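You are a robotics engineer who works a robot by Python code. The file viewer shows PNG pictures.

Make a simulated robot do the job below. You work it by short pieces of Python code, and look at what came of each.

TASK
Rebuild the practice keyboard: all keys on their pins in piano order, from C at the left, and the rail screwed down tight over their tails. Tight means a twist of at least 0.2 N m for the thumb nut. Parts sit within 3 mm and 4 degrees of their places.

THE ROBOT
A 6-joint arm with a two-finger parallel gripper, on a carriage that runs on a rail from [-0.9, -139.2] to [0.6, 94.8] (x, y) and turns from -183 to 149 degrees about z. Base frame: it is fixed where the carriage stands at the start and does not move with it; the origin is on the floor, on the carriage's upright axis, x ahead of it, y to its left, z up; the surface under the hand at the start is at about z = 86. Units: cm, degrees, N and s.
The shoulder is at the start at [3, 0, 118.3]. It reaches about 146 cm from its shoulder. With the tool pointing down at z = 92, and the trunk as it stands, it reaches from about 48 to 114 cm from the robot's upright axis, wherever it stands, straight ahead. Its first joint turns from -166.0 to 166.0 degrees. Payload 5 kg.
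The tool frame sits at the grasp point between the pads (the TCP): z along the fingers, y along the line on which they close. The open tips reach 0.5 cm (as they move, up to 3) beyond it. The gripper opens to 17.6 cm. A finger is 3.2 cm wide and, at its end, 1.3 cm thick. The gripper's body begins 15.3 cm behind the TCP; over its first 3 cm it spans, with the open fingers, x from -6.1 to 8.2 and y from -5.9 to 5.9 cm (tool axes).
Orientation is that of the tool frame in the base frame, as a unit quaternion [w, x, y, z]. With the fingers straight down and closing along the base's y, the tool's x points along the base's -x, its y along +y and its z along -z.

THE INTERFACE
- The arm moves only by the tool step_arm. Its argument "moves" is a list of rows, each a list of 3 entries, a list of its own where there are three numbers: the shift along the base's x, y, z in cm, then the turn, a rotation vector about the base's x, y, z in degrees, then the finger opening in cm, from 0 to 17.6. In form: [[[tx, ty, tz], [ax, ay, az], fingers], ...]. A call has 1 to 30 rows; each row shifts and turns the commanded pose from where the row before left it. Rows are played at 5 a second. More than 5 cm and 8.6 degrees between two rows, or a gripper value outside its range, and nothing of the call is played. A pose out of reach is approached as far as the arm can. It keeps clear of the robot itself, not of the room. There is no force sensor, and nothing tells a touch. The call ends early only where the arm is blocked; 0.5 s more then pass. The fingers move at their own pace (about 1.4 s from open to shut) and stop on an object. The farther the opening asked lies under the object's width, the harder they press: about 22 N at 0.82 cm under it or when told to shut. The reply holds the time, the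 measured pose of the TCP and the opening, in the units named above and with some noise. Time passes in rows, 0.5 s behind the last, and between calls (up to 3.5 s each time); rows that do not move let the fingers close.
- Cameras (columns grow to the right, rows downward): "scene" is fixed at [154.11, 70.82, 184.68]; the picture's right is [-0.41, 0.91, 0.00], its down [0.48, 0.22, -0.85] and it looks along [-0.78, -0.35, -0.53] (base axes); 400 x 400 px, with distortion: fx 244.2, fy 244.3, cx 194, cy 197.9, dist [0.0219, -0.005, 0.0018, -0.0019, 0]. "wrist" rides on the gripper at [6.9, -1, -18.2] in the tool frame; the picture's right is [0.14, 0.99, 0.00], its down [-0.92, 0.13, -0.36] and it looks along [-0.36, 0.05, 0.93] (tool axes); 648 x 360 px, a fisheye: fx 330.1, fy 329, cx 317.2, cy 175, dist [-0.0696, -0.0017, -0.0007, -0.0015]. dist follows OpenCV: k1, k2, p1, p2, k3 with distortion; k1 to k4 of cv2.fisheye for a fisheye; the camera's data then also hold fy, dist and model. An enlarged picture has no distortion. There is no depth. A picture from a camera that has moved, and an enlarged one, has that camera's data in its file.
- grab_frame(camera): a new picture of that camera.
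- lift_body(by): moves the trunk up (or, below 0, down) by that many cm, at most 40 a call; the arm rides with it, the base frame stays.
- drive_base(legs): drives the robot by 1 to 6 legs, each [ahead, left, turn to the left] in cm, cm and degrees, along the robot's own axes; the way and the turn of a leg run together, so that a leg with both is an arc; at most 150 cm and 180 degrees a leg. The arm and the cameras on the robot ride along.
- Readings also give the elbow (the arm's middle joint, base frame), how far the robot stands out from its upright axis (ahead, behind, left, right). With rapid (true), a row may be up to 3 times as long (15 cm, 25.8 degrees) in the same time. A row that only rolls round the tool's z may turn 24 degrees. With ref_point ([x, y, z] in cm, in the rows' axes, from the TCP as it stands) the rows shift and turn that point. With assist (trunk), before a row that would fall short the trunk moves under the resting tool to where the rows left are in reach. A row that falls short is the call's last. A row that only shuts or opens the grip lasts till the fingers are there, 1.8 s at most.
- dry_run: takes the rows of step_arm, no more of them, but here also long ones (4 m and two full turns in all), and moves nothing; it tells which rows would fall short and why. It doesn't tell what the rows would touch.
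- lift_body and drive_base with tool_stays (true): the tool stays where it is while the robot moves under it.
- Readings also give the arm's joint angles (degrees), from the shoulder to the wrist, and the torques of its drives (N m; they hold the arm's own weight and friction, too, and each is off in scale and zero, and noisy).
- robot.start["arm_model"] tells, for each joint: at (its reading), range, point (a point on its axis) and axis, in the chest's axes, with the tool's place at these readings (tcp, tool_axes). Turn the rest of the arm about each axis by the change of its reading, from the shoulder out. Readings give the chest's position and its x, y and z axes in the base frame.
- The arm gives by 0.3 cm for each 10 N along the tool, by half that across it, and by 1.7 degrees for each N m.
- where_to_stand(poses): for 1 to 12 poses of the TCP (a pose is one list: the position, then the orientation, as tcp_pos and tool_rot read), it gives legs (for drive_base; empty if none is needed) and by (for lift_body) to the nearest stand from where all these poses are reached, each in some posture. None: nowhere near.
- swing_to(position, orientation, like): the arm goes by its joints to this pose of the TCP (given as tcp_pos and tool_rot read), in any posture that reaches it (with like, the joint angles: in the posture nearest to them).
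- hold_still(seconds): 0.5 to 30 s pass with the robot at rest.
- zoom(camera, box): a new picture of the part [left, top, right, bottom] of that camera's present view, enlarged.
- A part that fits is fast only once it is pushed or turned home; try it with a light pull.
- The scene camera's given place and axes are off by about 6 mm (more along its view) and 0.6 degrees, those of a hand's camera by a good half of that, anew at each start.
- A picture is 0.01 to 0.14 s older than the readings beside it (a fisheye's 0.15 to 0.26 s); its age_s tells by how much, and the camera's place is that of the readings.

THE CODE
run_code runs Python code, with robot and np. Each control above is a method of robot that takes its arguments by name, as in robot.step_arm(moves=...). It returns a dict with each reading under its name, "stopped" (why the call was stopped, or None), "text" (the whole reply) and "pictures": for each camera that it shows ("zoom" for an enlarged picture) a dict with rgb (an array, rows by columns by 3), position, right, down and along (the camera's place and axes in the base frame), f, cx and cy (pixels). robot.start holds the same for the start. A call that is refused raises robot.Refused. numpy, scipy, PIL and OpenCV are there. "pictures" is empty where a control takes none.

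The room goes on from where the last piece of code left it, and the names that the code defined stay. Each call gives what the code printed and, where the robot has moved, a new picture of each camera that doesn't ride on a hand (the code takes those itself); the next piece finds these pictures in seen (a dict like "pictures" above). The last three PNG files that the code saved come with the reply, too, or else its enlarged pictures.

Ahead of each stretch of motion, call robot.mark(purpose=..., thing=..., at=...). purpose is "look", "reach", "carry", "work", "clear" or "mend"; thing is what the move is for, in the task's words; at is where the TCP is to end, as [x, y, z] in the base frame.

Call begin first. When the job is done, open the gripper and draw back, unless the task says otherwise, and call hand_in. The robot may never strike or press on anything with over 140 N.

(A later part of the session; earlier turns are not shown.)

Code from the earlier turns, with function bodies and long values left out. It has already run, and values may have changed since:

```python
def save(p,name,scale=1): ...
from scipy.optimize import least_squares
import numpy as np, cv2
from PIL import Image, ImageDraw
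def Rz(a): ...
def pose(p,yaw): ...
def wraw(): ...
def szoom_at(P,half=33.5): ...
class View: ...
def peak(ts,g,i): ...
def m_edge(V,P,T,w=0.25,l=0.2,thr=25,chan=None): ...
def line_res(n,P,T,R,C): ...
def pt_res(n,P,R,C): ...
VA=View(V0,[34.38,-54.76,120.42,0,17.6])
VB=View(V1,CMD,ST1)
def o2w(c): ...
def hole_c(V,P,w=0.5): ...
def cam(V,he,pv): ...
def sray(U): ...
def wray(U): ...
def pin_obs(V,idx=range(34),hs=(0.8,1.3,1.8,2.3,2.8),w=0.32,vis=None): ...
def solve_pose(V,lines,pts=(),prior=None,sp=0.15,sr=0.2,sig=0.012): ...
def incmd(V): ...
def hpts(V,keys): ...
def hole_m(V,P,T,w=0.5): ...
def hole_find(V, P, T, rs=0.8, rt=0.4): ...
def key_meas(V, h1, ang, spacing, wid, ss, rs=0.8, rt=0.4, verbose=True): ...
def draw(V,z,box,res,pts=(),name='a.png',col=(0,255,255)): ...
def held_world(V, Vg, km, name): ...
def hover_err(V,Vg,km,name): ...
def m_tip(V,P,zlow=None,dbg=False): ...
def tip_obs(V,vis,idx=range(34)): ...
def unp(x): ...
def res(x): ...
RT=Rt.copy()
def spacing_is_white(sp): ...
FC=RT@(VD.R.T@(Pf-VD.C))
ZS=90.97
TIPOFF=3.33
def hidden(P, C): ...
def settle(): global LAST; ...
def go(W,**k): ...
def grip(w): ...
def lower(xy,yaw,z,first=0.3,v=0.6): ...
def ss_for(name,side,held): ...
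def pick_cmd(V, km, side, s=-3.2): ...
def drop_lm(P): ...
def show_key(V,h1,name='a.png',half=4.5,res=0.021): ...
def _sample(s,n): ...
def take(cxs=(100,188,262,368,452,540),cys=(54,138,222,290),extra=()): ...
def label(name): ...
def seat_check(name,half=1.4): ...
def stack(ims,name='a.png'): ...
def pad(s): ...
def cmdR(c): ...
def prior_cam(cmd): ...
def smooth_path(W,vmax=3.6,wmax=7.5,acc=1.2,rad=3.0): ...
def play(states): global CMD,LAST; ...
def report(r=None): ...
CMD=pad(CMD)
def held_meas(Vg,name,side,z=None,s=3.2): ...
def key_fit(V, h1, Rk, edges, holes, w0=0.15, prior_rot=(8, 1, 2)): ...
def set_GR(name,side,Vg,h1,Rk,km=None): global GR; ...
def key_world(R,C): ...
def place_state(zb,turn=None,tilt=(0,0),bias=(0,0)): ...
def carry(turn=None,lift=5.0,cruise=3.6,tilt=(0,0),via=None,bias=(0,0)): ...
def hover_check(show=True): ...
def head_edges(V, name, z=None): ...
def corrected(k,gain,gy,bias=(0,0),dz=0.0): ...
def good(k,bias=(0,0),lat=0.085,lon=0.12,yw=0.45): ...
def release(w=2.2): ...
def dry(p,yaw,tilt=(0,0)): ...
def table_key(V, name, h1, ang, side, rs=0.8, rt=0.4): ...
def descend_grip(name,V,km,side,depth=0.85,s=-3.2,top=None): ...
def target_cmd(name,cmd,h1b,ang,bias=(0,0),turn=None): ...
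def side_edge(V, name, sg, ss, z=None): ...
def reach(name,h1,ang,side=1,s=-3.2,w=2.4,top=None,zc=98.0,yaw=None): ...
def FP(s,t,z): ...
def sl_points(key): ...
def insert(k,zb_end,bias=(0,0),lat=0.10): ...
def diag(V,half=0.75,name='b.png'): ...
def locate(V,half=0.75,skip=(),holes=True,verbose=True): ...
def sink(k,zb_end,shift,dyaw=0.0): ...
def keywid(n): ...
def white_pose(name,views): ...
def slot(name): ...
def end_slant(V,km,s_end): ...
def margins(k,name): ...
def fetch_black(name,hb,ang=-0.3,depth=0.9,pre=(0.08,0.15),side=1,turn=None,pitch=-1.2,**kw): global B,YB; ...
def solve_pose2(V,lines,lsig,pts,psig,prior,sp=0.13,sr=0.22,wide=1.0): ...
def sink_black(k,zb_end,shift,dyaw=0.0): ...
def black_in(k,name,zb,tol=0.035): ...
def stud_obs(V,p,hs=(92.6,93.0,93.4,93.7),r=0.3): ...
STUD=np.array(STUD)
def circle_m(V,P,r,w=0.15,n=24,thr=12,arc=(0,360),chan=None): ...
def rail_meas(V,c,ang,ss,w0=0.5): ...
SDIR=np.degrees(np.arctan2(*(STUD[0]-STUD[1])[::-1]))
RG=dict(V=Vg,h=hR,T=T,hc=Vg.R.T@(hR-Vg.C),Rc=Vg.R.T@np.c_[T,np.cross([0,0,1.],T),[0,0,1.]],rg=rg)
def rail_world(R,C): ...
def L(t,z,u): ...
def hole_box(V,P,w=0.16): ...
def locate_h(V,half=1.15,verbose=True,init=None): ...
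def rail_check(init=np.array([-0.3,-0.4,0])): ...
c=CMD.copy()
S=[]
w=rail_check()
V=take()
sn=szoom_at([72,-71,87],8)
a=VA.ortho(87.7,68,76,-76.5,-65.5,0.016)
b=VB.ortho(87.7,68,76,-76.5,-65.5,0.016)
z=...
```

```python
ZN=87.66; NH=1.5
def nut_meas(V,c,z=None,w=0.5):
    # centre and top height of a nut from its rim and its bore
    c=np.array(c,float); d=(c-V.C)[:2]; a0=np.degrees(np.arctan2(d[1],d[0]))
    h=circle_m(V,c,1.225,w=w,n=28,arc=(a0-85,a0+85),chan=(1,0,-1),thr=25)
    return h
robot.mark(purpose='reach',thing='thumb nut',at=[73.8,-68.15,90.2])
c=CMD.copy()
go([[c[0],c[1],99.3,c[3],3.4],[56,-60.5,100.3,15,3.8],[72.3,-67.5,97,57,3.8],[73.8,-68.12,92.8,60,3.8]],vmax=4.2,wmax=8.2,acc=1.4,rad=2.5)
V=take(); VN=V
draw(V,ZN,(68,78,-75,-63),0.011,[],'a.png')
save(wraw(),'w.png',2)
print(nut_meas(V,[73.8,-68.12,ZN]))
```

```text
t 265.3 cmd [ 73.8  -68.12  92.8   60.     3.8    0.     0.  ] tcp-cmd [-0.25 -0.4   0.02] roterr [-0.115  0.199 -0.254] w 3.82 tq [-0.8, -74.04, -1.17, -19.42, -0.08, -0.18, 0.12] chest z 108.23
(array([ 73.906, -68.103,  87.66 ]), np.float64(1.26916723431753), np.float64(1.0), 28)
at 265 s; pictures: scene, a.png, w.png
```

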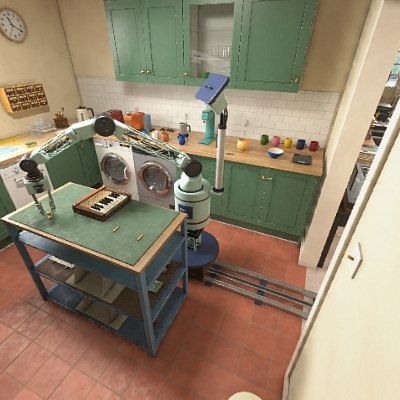

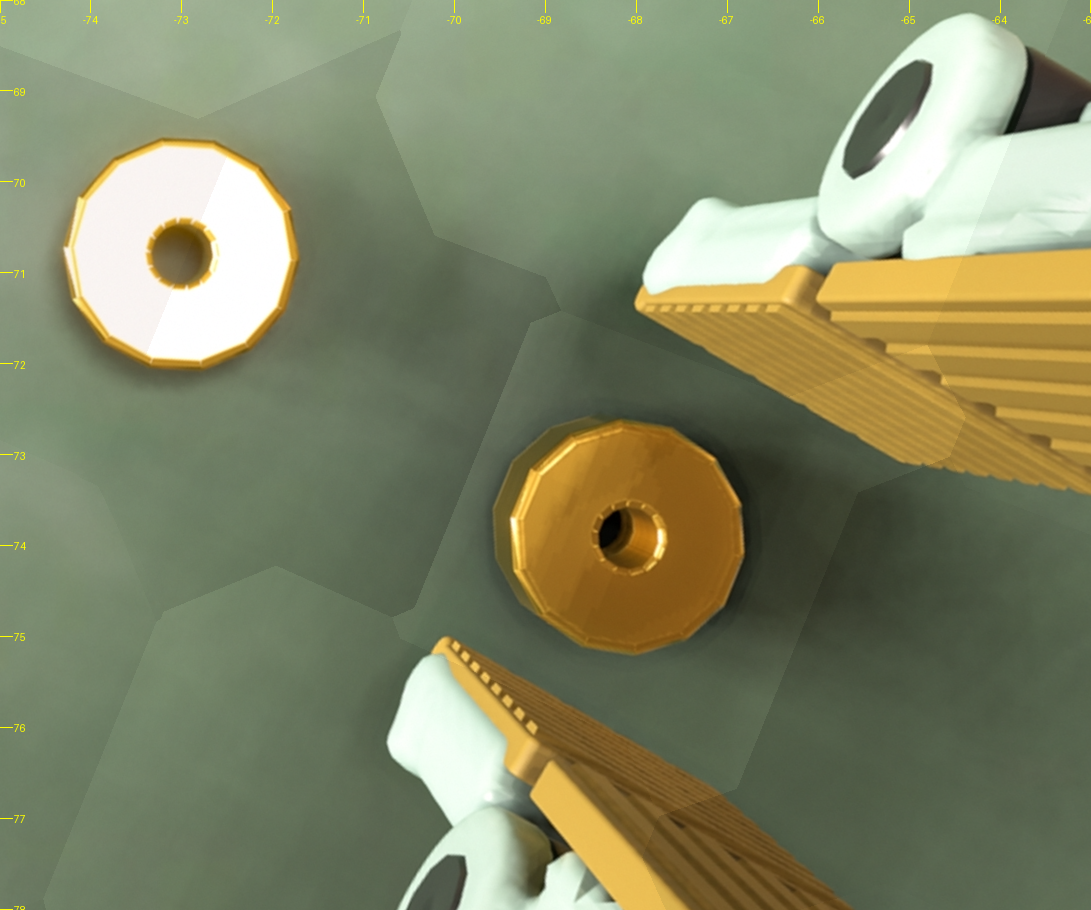

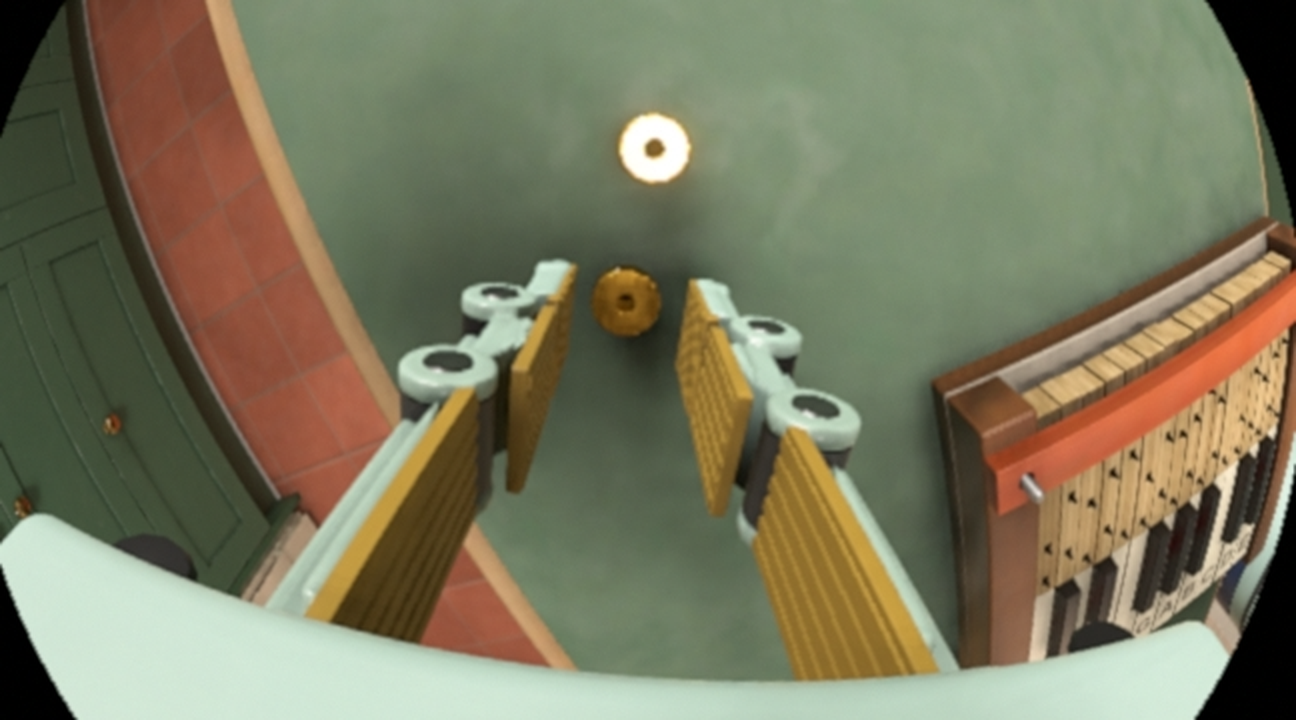

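```python
lib24='''
def nut_fit(V,c,arc=85,w=0.3,ang0=None):
    # regular 14-gon fitted to the far half of the rim; returns centre, apothem, phase of a flat's normal
    c=np.array(c,float); d=(c-V.C)[:2]; a0=np.degrees(np.arctan2(d[1],d[0])) if ang0 is None else ang0; ap=1.262; st=2*np.pi/14
    for it in range(2):
        Q=[]
        for a in np.radians(np.arange(a0-arc,a0+arc,3.0)):
            u=np.array([np.cos(a),np.sin(a),0]); m=m_edge(V,c+1.275*u,np.array([-u[1],u[0],0]),w=w if it==0 else 0.09,l=0.03,thr=20,chan=(1,0,-1))
            if m is not None: Q.append(V.back(m,c[2])[:2])
        Q=np.array(Q); best=None
        def f(x):
            q=Q-x[:2]; th=(np.arctan2(q[:,1],q[:,0])-x[3]+st/2)%st-st/2
            return np.r_[(np.linalg.norm(q,axis=1)*np.cos(th)-x[2])/0.008,(x[2]-1.255)/0.015]
        for ph in np.arange(0,st,st/6):
            s=least_squares(f,np.r_[c[:2],ap,ph],loss='soft_l1')
            if best is None or s.cost<best.cost: best=s
        c[:2]=best.x[:2]; ap=best.x[2]
    return dict(c=c,ap=ap,ph=np.degrees(best.x[3]%st),inl=np.mean(np.abs(best.fun)<2.5),n=len(Q))
'''
open('lib24.py','w').write(lib24); exec(lib24)
nf=nut_fit(V,[73.9,-68.1,ZN]); n1=nut_fit(V,[70.8,-73.0,ZN],arc=180); print(nf,n1)
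STEP=360/14
yaw=60+((nf['ph']-90-60-0.15)+STEP/2)%STEP-STEP/2
if yaw<58: yaw+=STEP
z=ZN-0.85+TIPOFF+0.05; print(yaw,z)
e=[nf['c'][0],nf['c'][1],z,yaw,3.8]
play(list(smooth_path([CMD,[e[0],e[1],91.6,yaw,3.8],e],vmax=1.6,wmax=8,acc=0.7,rad=0.5))+[e])
grip(0.0)
Vg=take(cxs=(262,368))
fc=Vg.C+Vg.R@RT.T@FC; fc[2]=ZN
ng=nut_fit(Vg,fc,arc=55); print(ng,fc)
draw(Vg,ZN,(69,78,-75,-63),0.011,[ng['c']],'a.png')
save(szoom_at([73.6,-68.4,88],10),'s.png',2)
```

```text
{'c': array([ 73.904, -68.104,  87.66 ]), 'ap': np.float64(1.2640262588360696), 'ph': np.float64(17.945786155678334), 'inl': np.float64(1.0), 'n': 57} {'c': array([ 70.792, -73.005,  87.66 ]), 'ap': np.float64(1.2586636169150975), 'ph': np.float64(23.17377080654531), 'inl': np.float64(0.8677685950413223), 'n': 120}
82.08150044139262 90.19
t 268.0 cmd [ 73.904 -68.104  90.19   82.082   0.      0.      0.   ] tcp-cmd [-0.224 -0.446 -0.02 ] roterr [0.109 0.399 0.053] w 2.61 tq [-0.59, -73.16, -2.0, -20.06, -0.3, -0.01, 0.06] chest z 108.23
{'c': array([ 73.911, -67.996,  87.66 ]), 'ap': np.float64(1.2517116525735361), 'ph': np.float64(17.895278415026993), 'inl': np.float64(1.0), 'n': 37} [ 73.909 -68.115  87.66 ]
at 268 s; pictures: scene, a.png, s.png
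```

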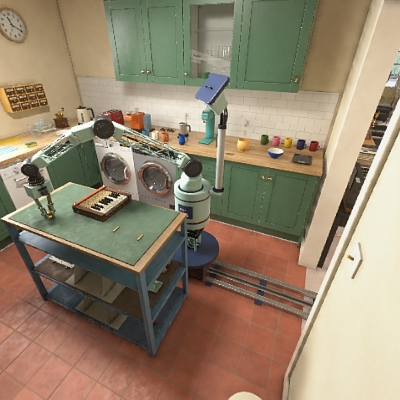

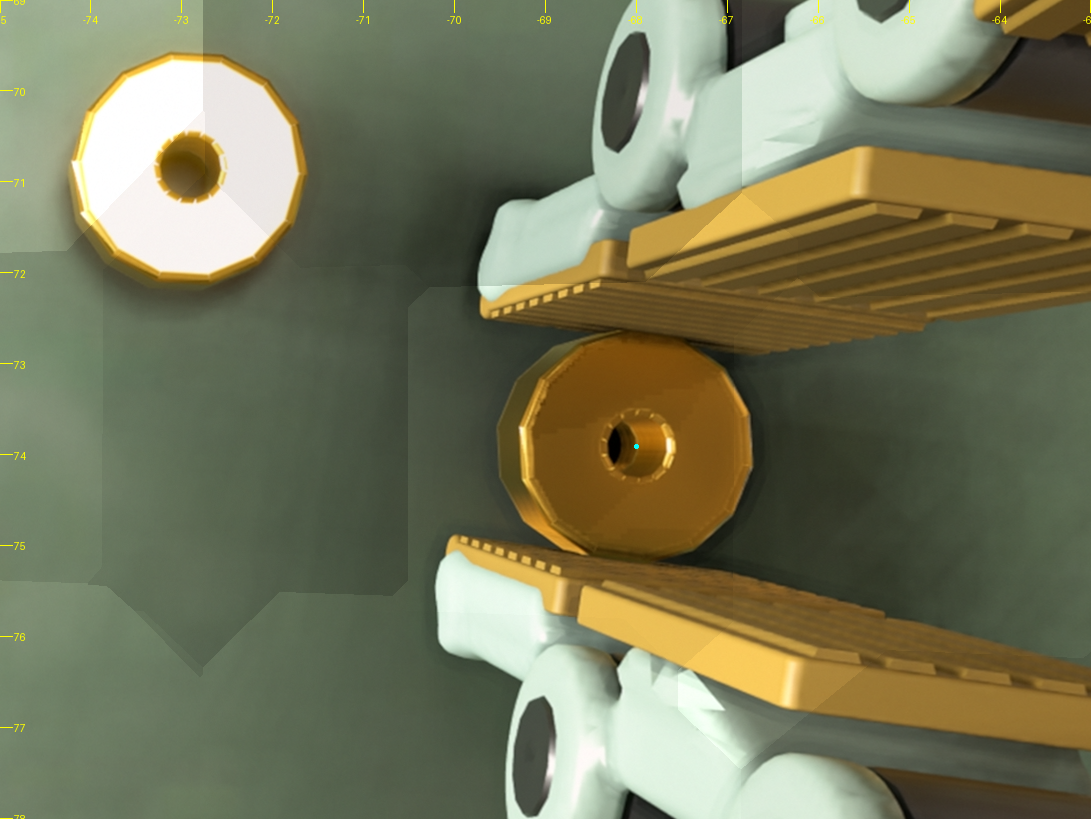

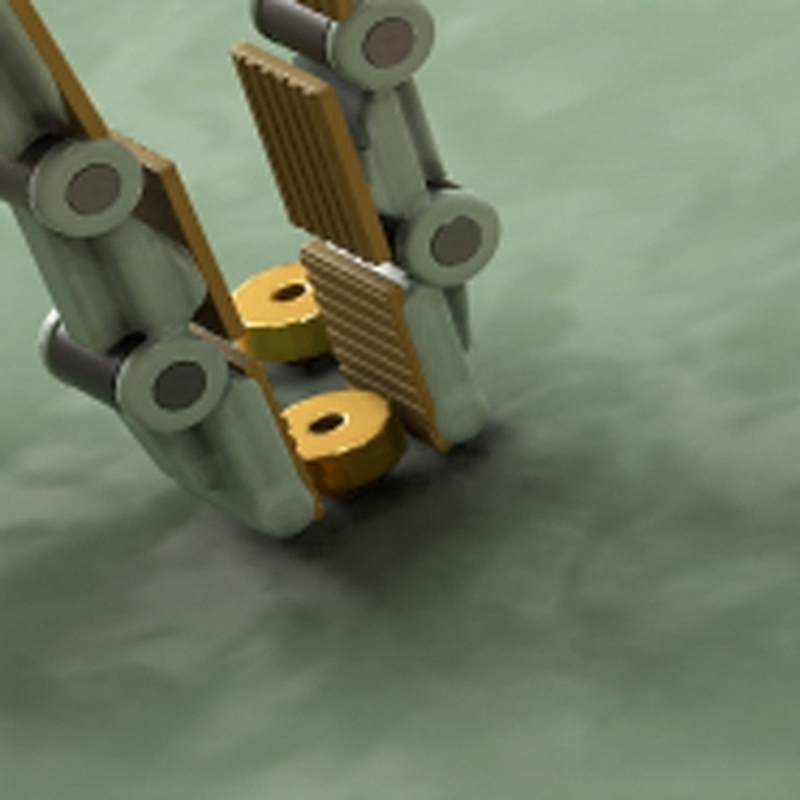

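```python
NG=dict(V=Vg,c=ng['c'],cc=Vg.R.T@(ng['c']-Vg.C),upc=Vg.R.T@np.array([0,0,1.]),ph=ng['ph'])
def nut_world(R,C):
    top=C+R@NG['cc']; up=R@NG['upc']; return dict(top=top,bot=top-up*NH,up=up)
def nut_carry(si,yaw,pre):
    c1=CMD.copy(); c1[3]=yaw; c1[:3]+=np.r_[STUD[si],94.2+0.55]-nut_world(*prior_cam(c1))['bot']; c1[:2]+=pre
    robot.mark(purpose='carry',thing='thumb nut',at=[float(c1[0]),float(c1[1]),float(c1[2]-0.9)])
    c0=CMD.copy()
    def L(t,z,u):
        c=c0+(c1-c0)*t; c[2]=z; c[3]=c0[3]+(c1[3]-c0[3])*u; return c
    go([L(0.0,c0[2]+4.5,0),L(0.45,c1[2]+2.0,0.5),L(0.97,c1[2]+2.0,0.98),c1],vmax=4.0,wmax=8.0,acc=1.3,rad=2.5)
def nut_check(si,init=np.array([-0.25,-0.35,0])):
    V=take(); locate_h(V,1.35,init=init)
    VV=View(V.pics); VV.R,VV.C=NG['V'].R,NG['V'].C
    w=nut_world(V.R,V.C); w['e']=w['bot'][:2]-STUD[si]; w['V']=V; w['VV']=VV
    print('nut err',w['e'],'bottom z %.2f'%w['bot'][2],'tilt',np.degrees(w['up'][:2]))
    return w
nut_carry(0,114,[0.22,0.35])
w=nut_check(0)
draw(w['V'],ZS,(36,70,-68,-38),0.03,[],'a.png')
save(szoom_at([61.4,-57.7,95],10),'s.png',2)
draw(w['VV'],ZN,(71,77,-71,-65),0.011,[NG['c']],'b.png')
```

```text
t 270.8 cmd [ 61.704 -57.478  98.78  114.      0.      0.      0.   ] tcp-cmd [-0.174 -0.412  0.02 ] roterr [0.    0.    0.082] w 2.61 tq [0.29, -60.08, -2.46, -18.48, -0.39, 0.05, 0.04] chest z 108.23
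locate_h 16 2 16 res 0.51 inl 1.00 off [-0.196 -0.294 -0.005] [-0.081  0.174  0.181] sd [0.007 0.018 0.032]
nut err [-0.062  0.013] bottom z 94.75 tilt [0.174 0.081]
at 271 s; pictures: scene, a.png, s.png, b.png
```

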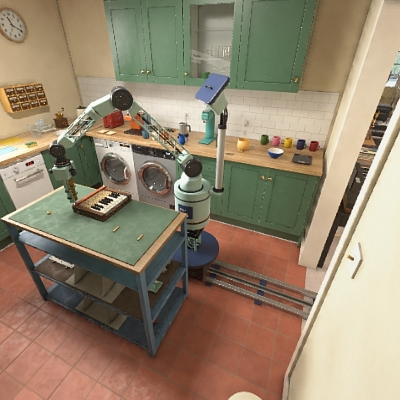

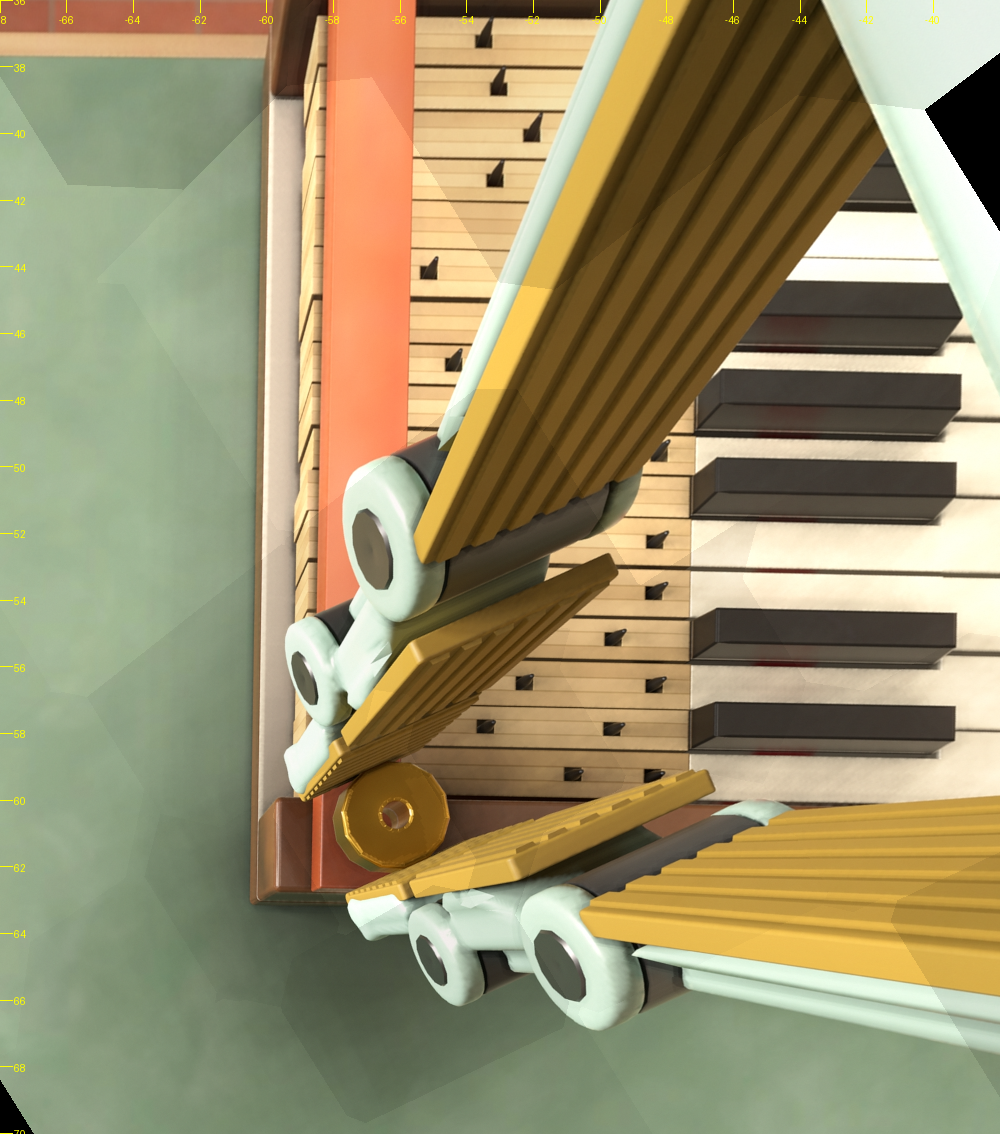

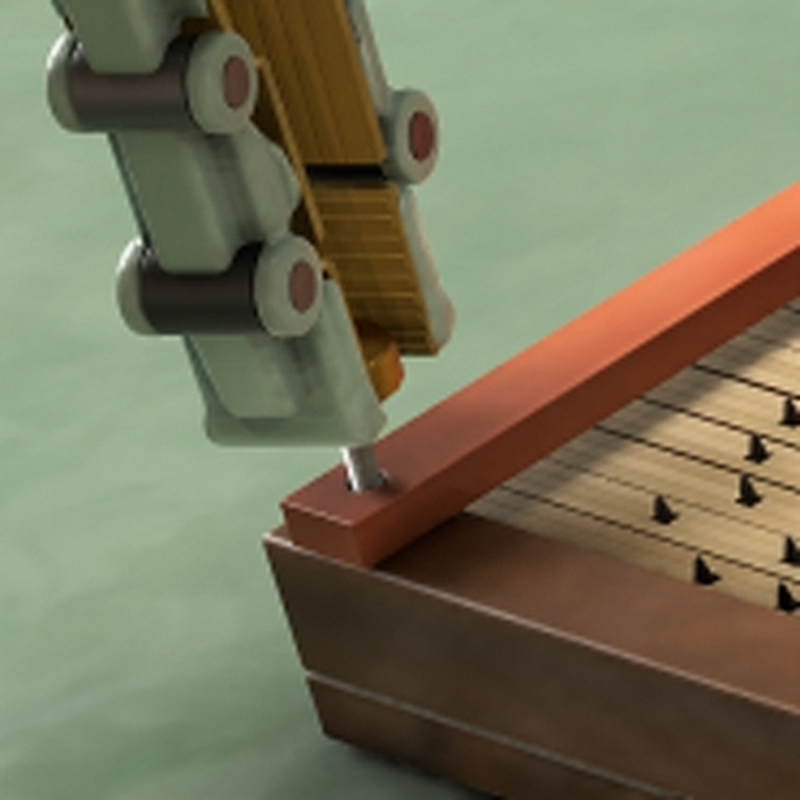

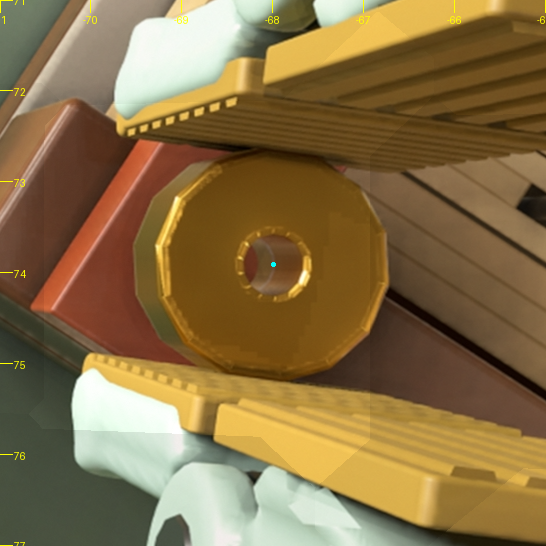

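```python
c=CMD.copy(); c[0]+=0.055; c[1]-=0.01; S=[]
for dz in (-0.3,-0.3,-0.2,-0.15): c[2]+=dz; S.append(c.copy())
play(S); settle(); report()
def tq(n=3):
    T=[]
    for i in range(n): T.append(robot.hold_still(seconds=0.5)['joint torques'])
    return np.mean(T,0)
w=nut_check(0)
draw(w['VV'],ZN,(71,77,-71,-65),0.011,[NG['c']],'b.png')
save(szoom_at([61.4,-57.7,95],10),'s.png',2)
```

```text
t 272.3 cmd [ 61.759 -57.488  97.83  114.      0.      0.      0.   ] tcp-cmd [-0.269 -0.482  0.08 ] roterr [0.    0.    0.082] w 2.61 tq [0.7, -59.71, -1.84, -15.74, -0.29, -0.27, -0.07] chest z 108.23
locate_h 16 1 14 res 0.52 inl 1.00 off [-0.166 -0.3   -0.054] [-0.017  0.288  0.212] sd [0.007 0.018 0.036]
nut err [-0.025  0.019] bottom z 93.76 tilt [0.288 0.018]
at 272 s; pictures: scene, b.png, s.png
```

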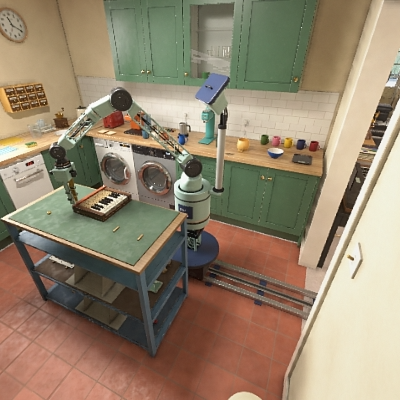

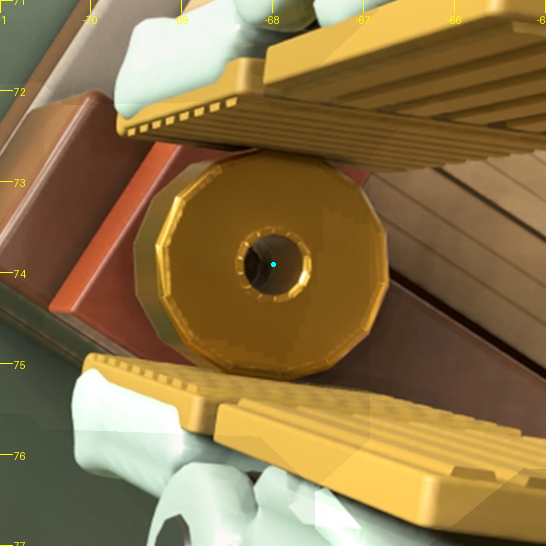

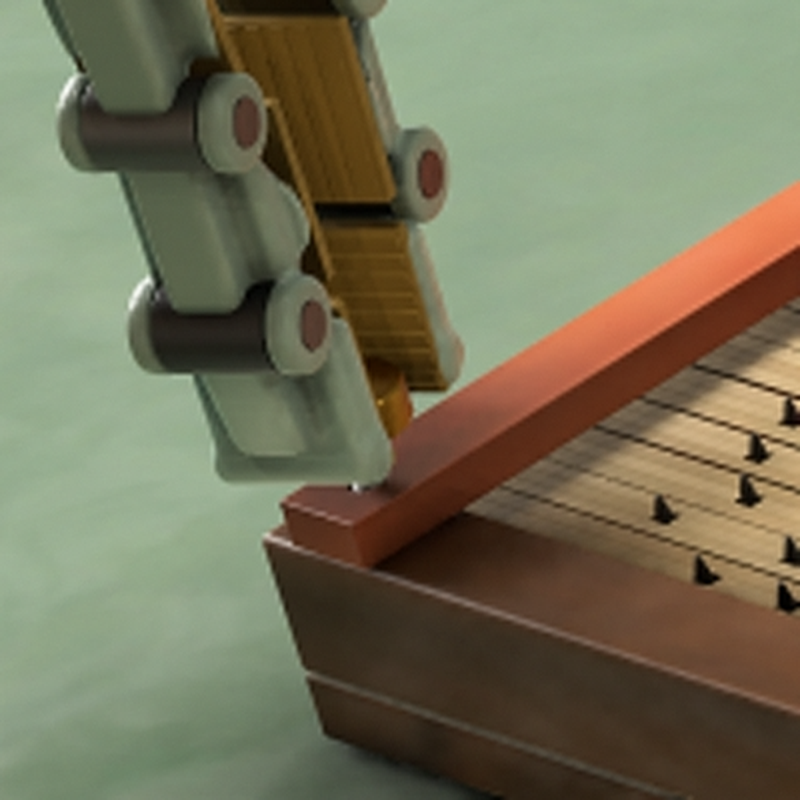

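```python
c=CMD.copy(); c[0]+=0.02; S=[]
for dz in (-0.25,-0.2): c[2]+=dz; S.append(c.copy())
play(S); settle(); report()
w=nut_check(0)
draw(w['VV'],ZN,(71,77,-71,-65),0.011,[NG['c']],'b.png')
save(szoom_at([61.4,-57.7,95],10),'s.png',2)
```

```text
t 273.5 cmd [ 61.779 -57.488  97.38  114.      0.      0.      0.   ] tcp-cmd [-0.399 -0.372  0.03 ] roterr [0.062 0.096 0.082] w 2.61 tq [0.39, -60.68, -1.92, -19.02, -0.52, -0.67, 0.0] chest z 108.23
locate_h 16 1 8 res 0.49 inl 1.00 off [-0.158 -0.294 -0.058] [0.021 0.239 0.224] sd [0.008 0.021 0.04 ]
nut err [0.021 0.039] bottom z 93.31 tilt [ 0.239 -0.021]
at 274 s; pictures: scene, b.png, s.png
```

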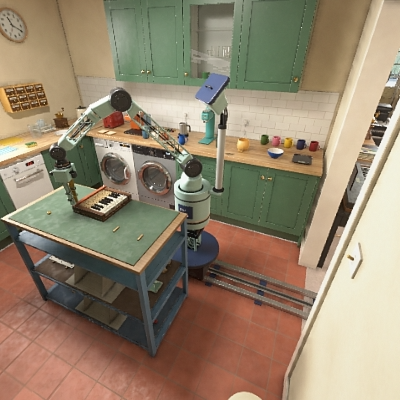

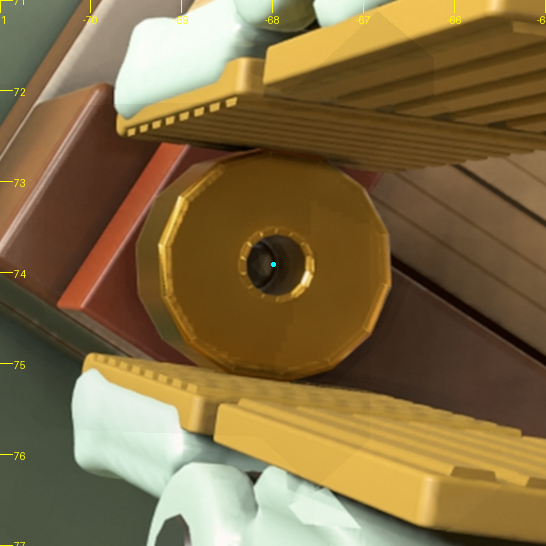

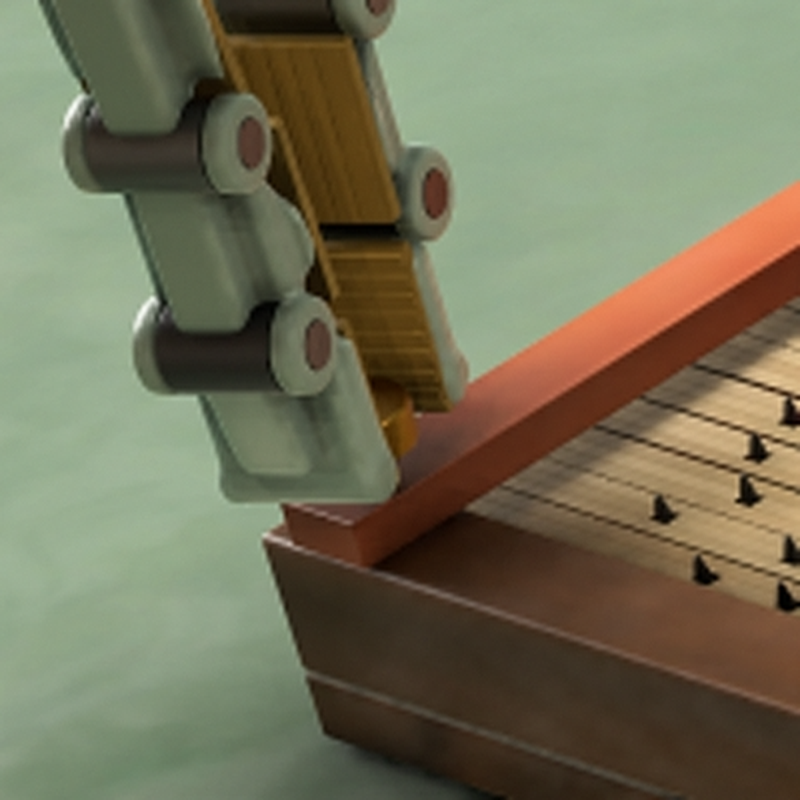

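```python
def nut_in_hand(VV):
    f=nut_fit(VV,NG['c'],arc=55,w=0.15); return f
f=nut_in_hand(w['VV']); print(f,f['c']-NG['c'])
robot.mark(purpose='work',thing='thumb nut',at=[float(CMD[0]),float(CMD[1]),float(CMD[2]-0.4)])
off=(NG['c']+(f['c']-NG['c'])-np.r_[NG['V'].cmd[:2],ZN])[:2]; off=Rz(CMD[3]-NG['V'].cmd[3])[:2,:2]@off; print('nut from the axis',off)
c0=CMD.copy(); axis=c0[:2]+off; S=[]
v=np.minimum(8.5,np.minimum(3+2.5*np.arange(30),3+2.5*np.arange(30)[::-1])); A=np.cumsum(v)
for a in A:
    c=c0.copy(); c[3]-=a; c[:2]=axis-Rz(-a)[:2,:2]@off; c[2]-=0.13*a/A[-1]; S.append(c)
play(S); settle(); report()
w=nut_check(0); f=nut_in_hand(w['VV']); print(f,f['c']-NG['c'],NG['ph'])
draw(w['VV'],ZN,(71,77,-71,-65),0.011,[NG['c']],'b.png')
save(szoom_at([61.4,-57.7,94],10),'s.png',2)
draw(w['V'],ZS,(36,70,-68,-38),0.03,[],'a.png')
```

```text
{'c': array([ 73.917, -67.984,  87.66 ]), 'ap': np.float64(1.265240096210969), 'ph': np.float64(17.085973383853236), 'inl': np.float64(1.0), 'n': 37} [0.006 0.012 0.   ]
nut from the axis [-0.053  0.109]
t 280.4 cmd [  61.79   -57.275   97.25  -123.       0.       0.       0.   ] tcp-cmd [-0.38  -0.365  0.17 ] roterr [-0.101 -0.055 -0.026] w 2.61 tq [0.41, -61.12, -1.95, -19.3, -0.21, 0.04, 0.1] chest z 108.23
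locate_h 34 24 9 res 0.57 inl 1.00 off [-0.211 -0.224 -0.097] [-0.309  0.243  0.035] sd [0.007 0.005 0.023]
nut err [0.003 0.017] bottom z 93.17 tilt [0.243 0.31 ]
{'c': array([ 73.966, -68.023,  87.66 ]), 'ap': np.float64(1.260823941795909), 'ph': np.float64(16.92276288443433), 'inl': np.float64(0.6578947368421053), 'n': 37} [ 0.055 -0.028  0.   ] 17.895278415026993
at 280 s; pictures: scene, b.png, s.png, a.png
```

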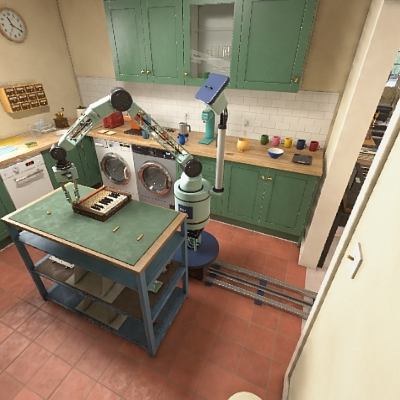

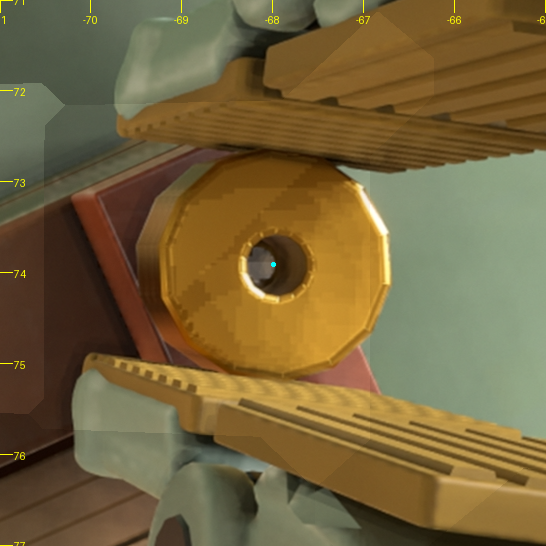

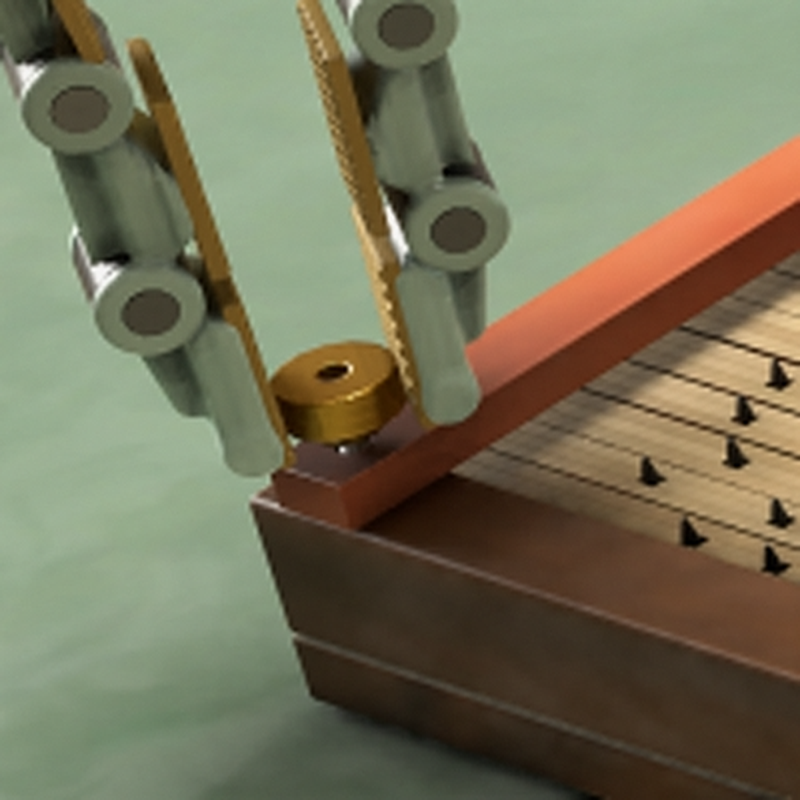

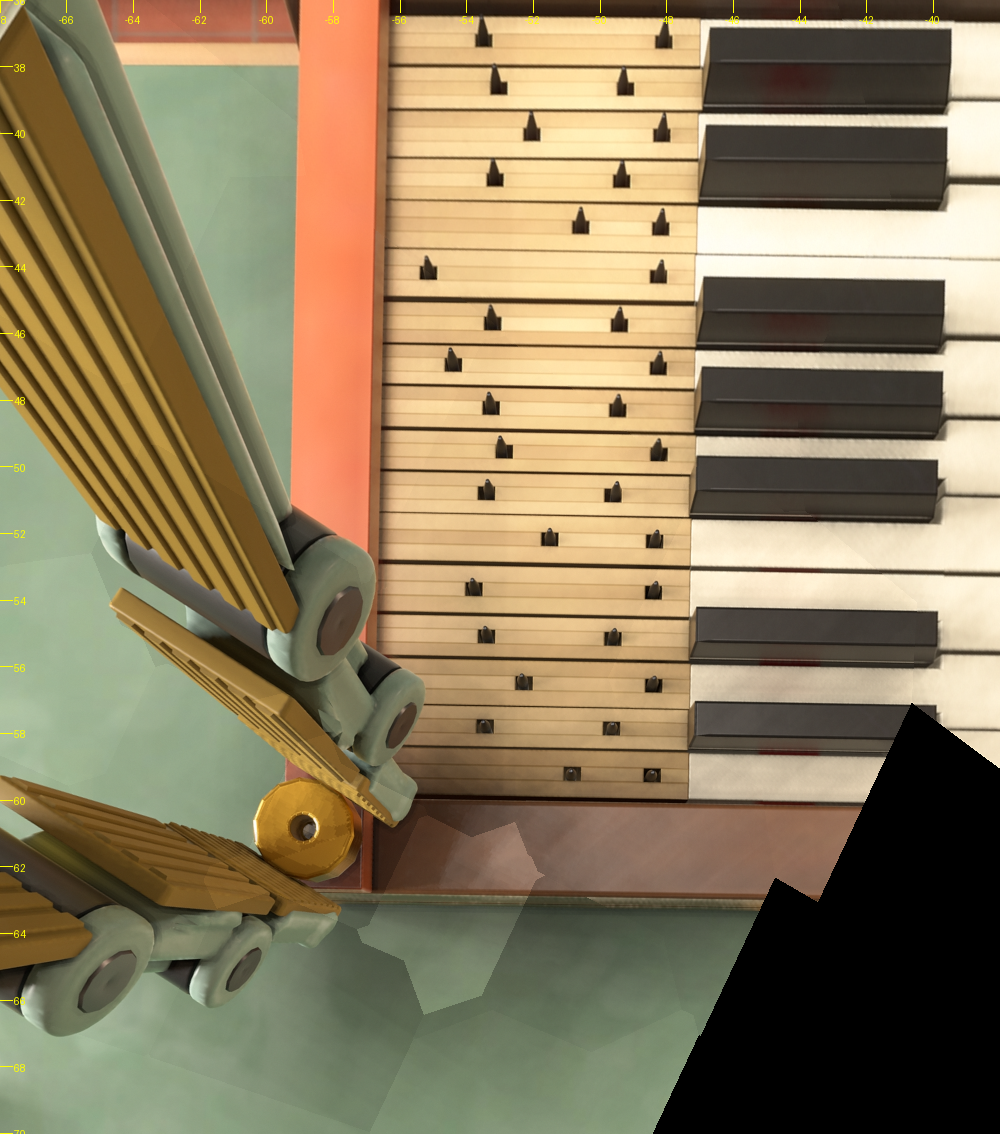

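```python
c0=CMD.copy(); off=axis-c0[:2]; S=[]
A=np.cumsum([4,7]+[8.5]*7+[5,3])
for a in A:
    c=c0.copy(); c[3]-=a; c[:2]=axis-Rz(-a)[:2,:2]@off; c[2]-=0.04*a/A[-1]; S.append(c)
play(S); settle(); report()
grip(3.5)
V=take(); locate_h(V,1.8,init=np.array([-0.2,-0.25,0]))
def nut_height(V,si,z0=94.6):
    # the nut sits on the stud's axis: its top's height follows from where its bore shows
    out=[]
    for r in (0.385,):
        h=circle_m(V,np.r_[STUD[si],z0],r,w=0.1,n=36,thr=14)
        if h is None: return None
        d=h[0]-V.C; t=((STUD[si]-V.C[:2])@d[:2])/(d[:2]@d[:2]); Q=V.C+t*d
        out=(Q[2],np.linalg.norm(Q[:2]-STUD[si]),h[1],h[2])
    return out
print(nut_height(V,0))
draw(V,94.6,(58.4,64.4,-60.7,-54.7),0.008,[np.r_[STUD[0],94.6]],'b.png')
sn1=szoom_at([61.4,-57.7,94],6); save(sn1,'s.png',2)
```

```text
t 283.4 cmd [  61.841  -57.42    97.21  -201.5      0.       0.       0.   ] tcp-cmd [-0.351 -0.42   0.17 ] roterr [-0.182  0.268 -0.288] w 2.61 tq [-1.03, -59.27, -3.08, -18.14, -0.19, -0.17, -0.02] chest z 108.23
t 284.4 cmd [  61.841  -57.42    97.21  -201.5      3.5      0.       0.   ] tcp-cmd [-0.411 -0.36   0.24 ] roterr [-0.182  0.268 -0.288] w 3.46 tq [-0.85, -58.86, -0.68, -17.66, -0.31, 0.02, 0.02] chest z 108.23
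numpy/_core/fromnumeric.py:3860: RuntimeWarning: Mean of empty slice.
  return _methods._mean(a, axis=axis, dtype=dtype,
numpy/_core/_methods.py:144: RuntimeWarning: invalid value encountered in scalar divide
  ret = ret.dtype.type(ret / rcount)
locate_h 4 0 4 res 0.47 inl 0.92 off [0.004 0.049 0.022] [-0.124 -0.041  0.035] sd [0.027 0.031 0.076]
(np.float64(94.62691396928653), np.float64(0.02085668897396631), np.float64(0.38488854600189976), np.float64(0.8888888888888888))
at 284 s; pictures: scene, b.png, s.png
```

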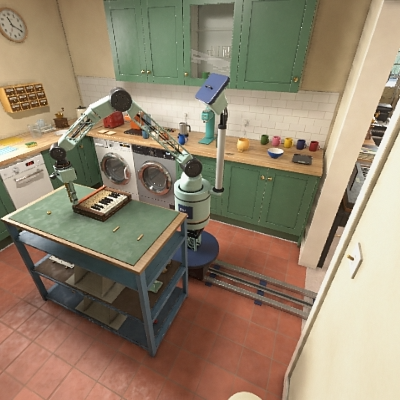

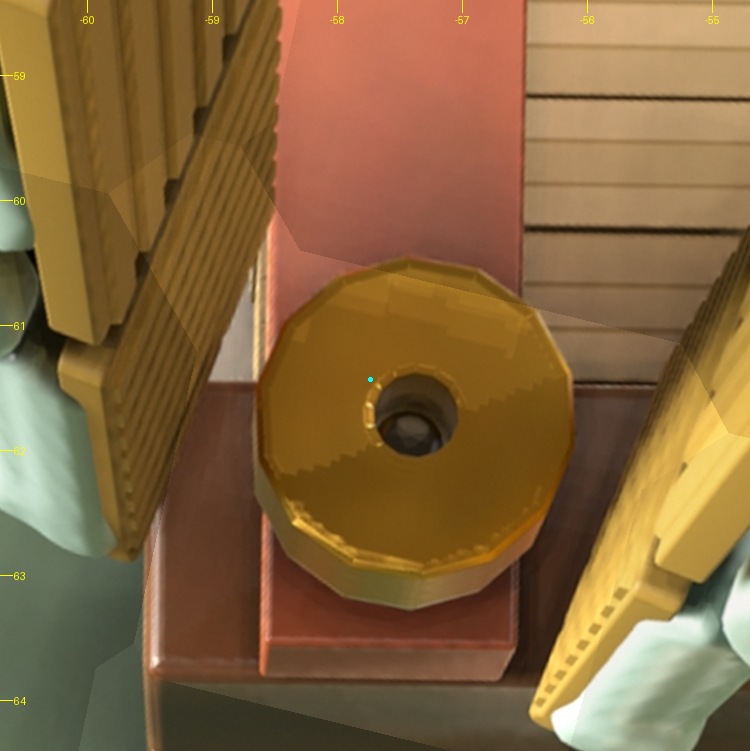

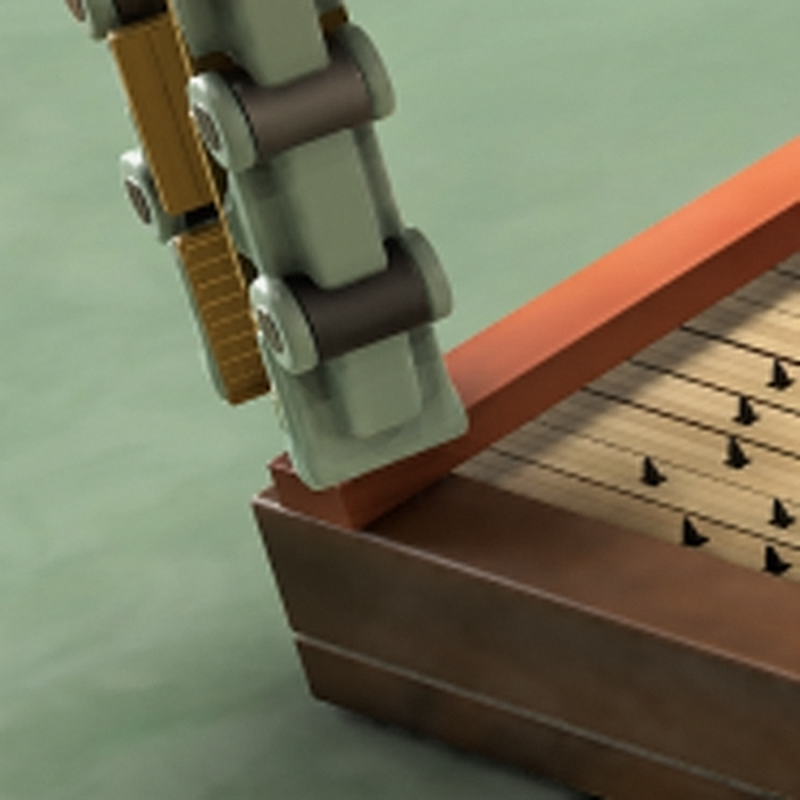

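```python
import glob
import re
src={}
for fn in sorted(glob.glob('lib*.py'), key=lambda s:int(re.sub(r'\D','',s) or 1)):
    t=open(fn).read()
    for m in re.finditer(r'^(def|class) (\w+).*?(?=^\S|\Z)', t, flags=re.S|re.M):
        src[m.group(2)]=(fn,m.group(0))
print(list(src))
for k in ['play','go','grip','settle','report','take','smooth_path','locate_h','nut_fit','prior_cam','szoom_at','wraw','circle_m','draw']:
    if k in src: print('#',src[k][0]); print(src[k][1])
```

```text
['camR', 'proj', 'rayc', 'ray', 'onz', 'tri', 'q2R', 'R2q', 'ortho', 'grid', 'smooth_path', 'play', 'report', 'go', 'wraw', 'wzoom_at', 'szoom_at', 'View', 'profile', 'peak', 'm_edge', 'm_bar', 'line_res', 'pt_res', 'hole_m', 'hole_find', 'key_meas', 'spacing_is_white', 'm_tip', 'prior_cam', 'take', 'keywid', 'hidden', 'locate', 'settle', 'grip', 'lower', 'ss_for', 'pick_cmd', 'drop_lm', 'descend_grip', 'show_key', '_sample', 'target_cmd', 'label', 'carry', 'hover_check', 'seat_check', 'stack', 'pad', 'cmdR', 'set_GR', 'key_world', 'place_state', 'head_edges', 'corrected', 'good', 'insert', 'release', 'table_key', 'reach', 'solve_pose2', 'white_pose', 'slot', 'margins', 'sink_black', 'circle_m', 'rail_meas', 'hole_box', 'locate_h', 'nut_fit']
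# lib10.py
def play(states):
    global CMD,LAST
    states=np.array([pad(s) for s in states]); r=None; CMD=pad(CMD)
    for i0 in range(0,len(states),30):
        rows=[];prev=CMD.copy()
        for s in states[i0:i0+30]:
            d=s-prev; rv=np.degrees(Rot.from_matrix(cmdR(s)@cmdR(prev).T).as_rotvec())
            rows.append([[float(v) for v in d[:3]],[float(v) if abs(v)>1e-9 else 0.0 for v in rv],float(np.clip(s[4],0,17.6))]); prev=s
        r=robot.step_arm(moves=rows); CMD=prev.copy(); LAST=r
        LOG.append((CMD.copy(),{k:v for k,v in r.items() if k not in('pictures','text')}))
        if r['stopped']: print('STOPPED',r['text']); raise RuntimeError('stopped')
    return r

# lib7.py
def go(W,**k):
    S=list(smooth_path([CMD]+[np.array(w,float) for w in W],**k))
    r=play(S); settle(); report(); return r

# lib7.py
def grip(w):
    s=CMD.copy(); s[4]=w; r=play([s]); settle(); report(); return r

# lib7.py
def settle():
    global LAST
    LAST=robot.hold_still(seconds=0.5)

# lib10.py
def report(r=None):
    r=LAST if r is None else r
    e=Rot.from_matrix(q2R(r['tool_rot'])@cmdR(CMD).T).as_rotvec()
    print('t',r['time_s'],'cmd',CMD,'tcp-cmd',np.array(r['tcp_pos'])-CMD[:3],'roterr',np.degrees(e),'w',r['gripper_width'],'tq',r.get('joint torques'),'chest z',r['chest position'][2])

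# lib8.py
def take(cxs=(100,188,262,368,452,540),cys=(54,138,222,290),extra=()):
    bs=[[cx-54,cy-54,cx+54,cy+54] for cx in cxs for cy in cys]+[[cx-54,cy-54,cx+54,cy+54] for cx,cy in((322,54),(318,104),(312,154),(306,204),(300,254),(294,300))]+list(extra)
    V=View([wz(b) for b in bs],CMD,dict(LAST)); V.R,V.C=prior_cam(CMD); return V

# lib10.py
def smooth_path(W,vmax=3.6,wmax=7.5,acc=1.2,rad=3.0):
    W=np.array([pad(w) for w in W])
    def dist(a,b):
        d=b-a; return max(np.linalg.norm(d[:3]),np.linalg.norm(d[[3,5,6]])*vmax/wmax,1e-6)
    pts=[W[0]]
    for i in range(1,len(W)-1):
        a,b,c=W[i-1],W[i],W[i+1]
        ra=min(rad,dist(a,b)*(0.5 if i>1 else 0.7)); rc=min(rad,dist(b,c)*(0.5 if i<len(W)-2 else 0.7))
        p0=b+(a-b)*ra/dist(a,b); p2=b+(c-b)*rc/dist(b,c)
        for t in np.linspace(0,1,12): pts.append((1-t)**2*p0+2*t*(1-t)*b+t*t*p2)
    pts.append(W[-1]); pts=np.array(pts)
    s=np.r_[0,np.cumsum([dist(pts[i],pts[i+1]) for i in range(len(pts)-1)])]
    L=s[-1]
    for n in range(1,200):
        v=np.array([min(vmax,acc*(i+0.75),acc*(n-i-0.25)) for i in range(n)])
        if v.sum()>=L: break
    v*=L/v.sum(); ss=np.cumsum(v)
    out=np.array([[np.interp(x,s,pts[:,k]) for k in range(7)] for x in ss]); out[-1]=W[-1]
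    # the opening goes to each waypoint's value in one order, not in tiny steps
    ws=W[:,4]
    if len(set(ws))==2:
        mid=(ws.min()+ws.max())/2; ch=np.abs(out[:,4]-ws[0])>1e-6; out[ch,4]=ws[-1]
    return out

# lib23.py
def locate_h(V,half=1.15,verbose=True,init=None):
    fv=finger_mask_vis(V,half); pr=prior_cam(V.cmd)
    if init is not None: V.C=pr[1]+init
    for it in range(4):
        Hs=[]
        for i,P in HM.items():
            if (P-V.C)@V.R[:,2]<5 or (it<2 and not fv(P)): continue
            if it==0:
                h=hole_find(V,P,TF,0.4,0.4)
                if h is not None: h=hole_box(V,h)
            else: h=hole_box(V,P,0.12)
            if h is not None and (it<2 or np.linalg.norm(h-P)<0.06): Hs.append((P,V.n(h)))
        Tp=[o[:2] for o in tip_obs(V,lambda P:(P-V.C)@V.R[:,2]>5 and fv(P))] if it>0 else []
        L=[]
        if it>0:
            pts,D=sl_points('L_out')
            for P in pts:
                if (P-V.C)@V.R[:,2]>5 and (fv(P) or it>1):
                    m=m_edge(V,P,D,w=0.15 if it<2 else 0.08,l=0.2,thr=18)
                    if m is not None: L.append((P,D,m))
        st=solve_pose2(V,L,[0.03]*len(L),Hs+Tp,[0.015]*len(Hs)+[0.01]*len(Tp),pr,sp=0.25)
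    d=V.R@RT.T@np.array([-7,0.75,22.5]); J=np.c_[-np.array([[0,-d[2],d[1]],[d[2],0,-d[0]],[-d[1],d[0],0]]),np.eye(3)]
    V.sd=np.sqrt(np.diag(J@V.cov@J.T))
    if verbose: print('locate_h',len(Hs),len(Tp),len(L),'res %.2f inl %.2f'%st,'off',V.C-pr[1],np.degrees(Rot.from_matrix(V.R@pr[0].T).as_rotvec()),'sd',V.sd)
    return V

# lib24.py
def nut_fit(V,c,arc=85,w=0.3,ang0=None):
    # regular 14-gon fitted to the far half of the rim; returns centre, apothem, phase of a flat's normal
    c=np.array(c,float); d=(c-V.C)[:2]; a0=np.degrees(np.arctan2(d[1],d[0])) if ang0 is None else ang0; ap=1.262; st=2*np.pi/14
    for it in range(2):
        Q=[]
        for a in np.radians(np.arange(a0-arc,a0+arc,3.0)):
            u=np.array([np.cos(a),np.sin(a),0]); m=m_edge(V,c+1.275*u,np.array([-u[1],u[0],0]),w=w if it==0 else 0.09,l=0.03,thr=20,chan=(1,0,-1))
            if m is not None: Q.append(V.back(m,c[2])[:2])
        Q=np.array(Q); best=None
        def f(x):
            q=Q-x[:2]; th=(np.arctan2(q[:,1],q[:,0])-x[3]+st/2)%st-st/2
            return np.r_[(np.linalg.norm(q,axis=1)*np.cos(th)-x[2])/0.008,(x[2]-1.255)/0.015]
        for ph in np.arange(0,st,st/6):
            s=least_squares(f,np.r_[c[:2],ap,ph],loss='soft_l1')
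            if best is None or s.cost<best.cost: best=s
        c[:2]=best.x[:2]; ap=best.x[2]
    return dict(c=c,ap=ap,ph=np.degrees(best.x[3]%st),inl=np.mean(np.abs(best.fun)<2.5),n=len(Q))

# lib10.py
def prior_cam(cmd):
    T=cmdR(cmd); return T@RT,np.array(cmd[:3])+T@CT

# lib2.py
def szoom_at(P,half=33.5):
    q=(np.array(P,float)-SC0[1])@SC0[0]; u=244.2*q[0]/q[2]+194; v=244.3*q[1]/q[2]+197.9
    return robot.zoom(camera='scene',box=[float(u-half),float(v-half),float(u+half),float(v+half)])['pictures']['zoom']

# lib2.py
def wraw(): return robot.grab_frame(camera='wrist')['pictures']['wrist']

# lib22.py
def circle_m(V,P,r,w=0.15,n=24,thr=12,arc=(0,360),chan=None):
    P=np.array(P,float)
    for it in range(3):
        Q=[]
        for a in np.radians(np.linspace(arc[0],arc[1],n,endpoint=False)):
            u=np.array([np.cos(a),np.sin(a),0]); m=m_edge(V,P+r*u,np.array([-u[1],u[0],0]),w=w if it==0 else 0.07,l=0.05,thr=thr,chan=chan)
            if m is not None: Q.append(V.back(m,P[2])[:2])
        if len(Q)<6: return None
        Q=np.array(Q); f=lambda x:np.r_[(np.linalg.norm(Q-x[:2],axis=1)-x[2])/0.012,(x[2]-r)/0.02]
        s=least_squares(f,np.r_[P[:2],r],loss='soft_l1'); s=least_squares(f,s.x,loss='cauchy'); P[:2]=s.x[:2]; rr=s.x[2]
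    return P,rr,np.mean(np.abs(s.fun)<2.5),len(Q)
at 284 s; pictures: none, as the robot has not moved
```

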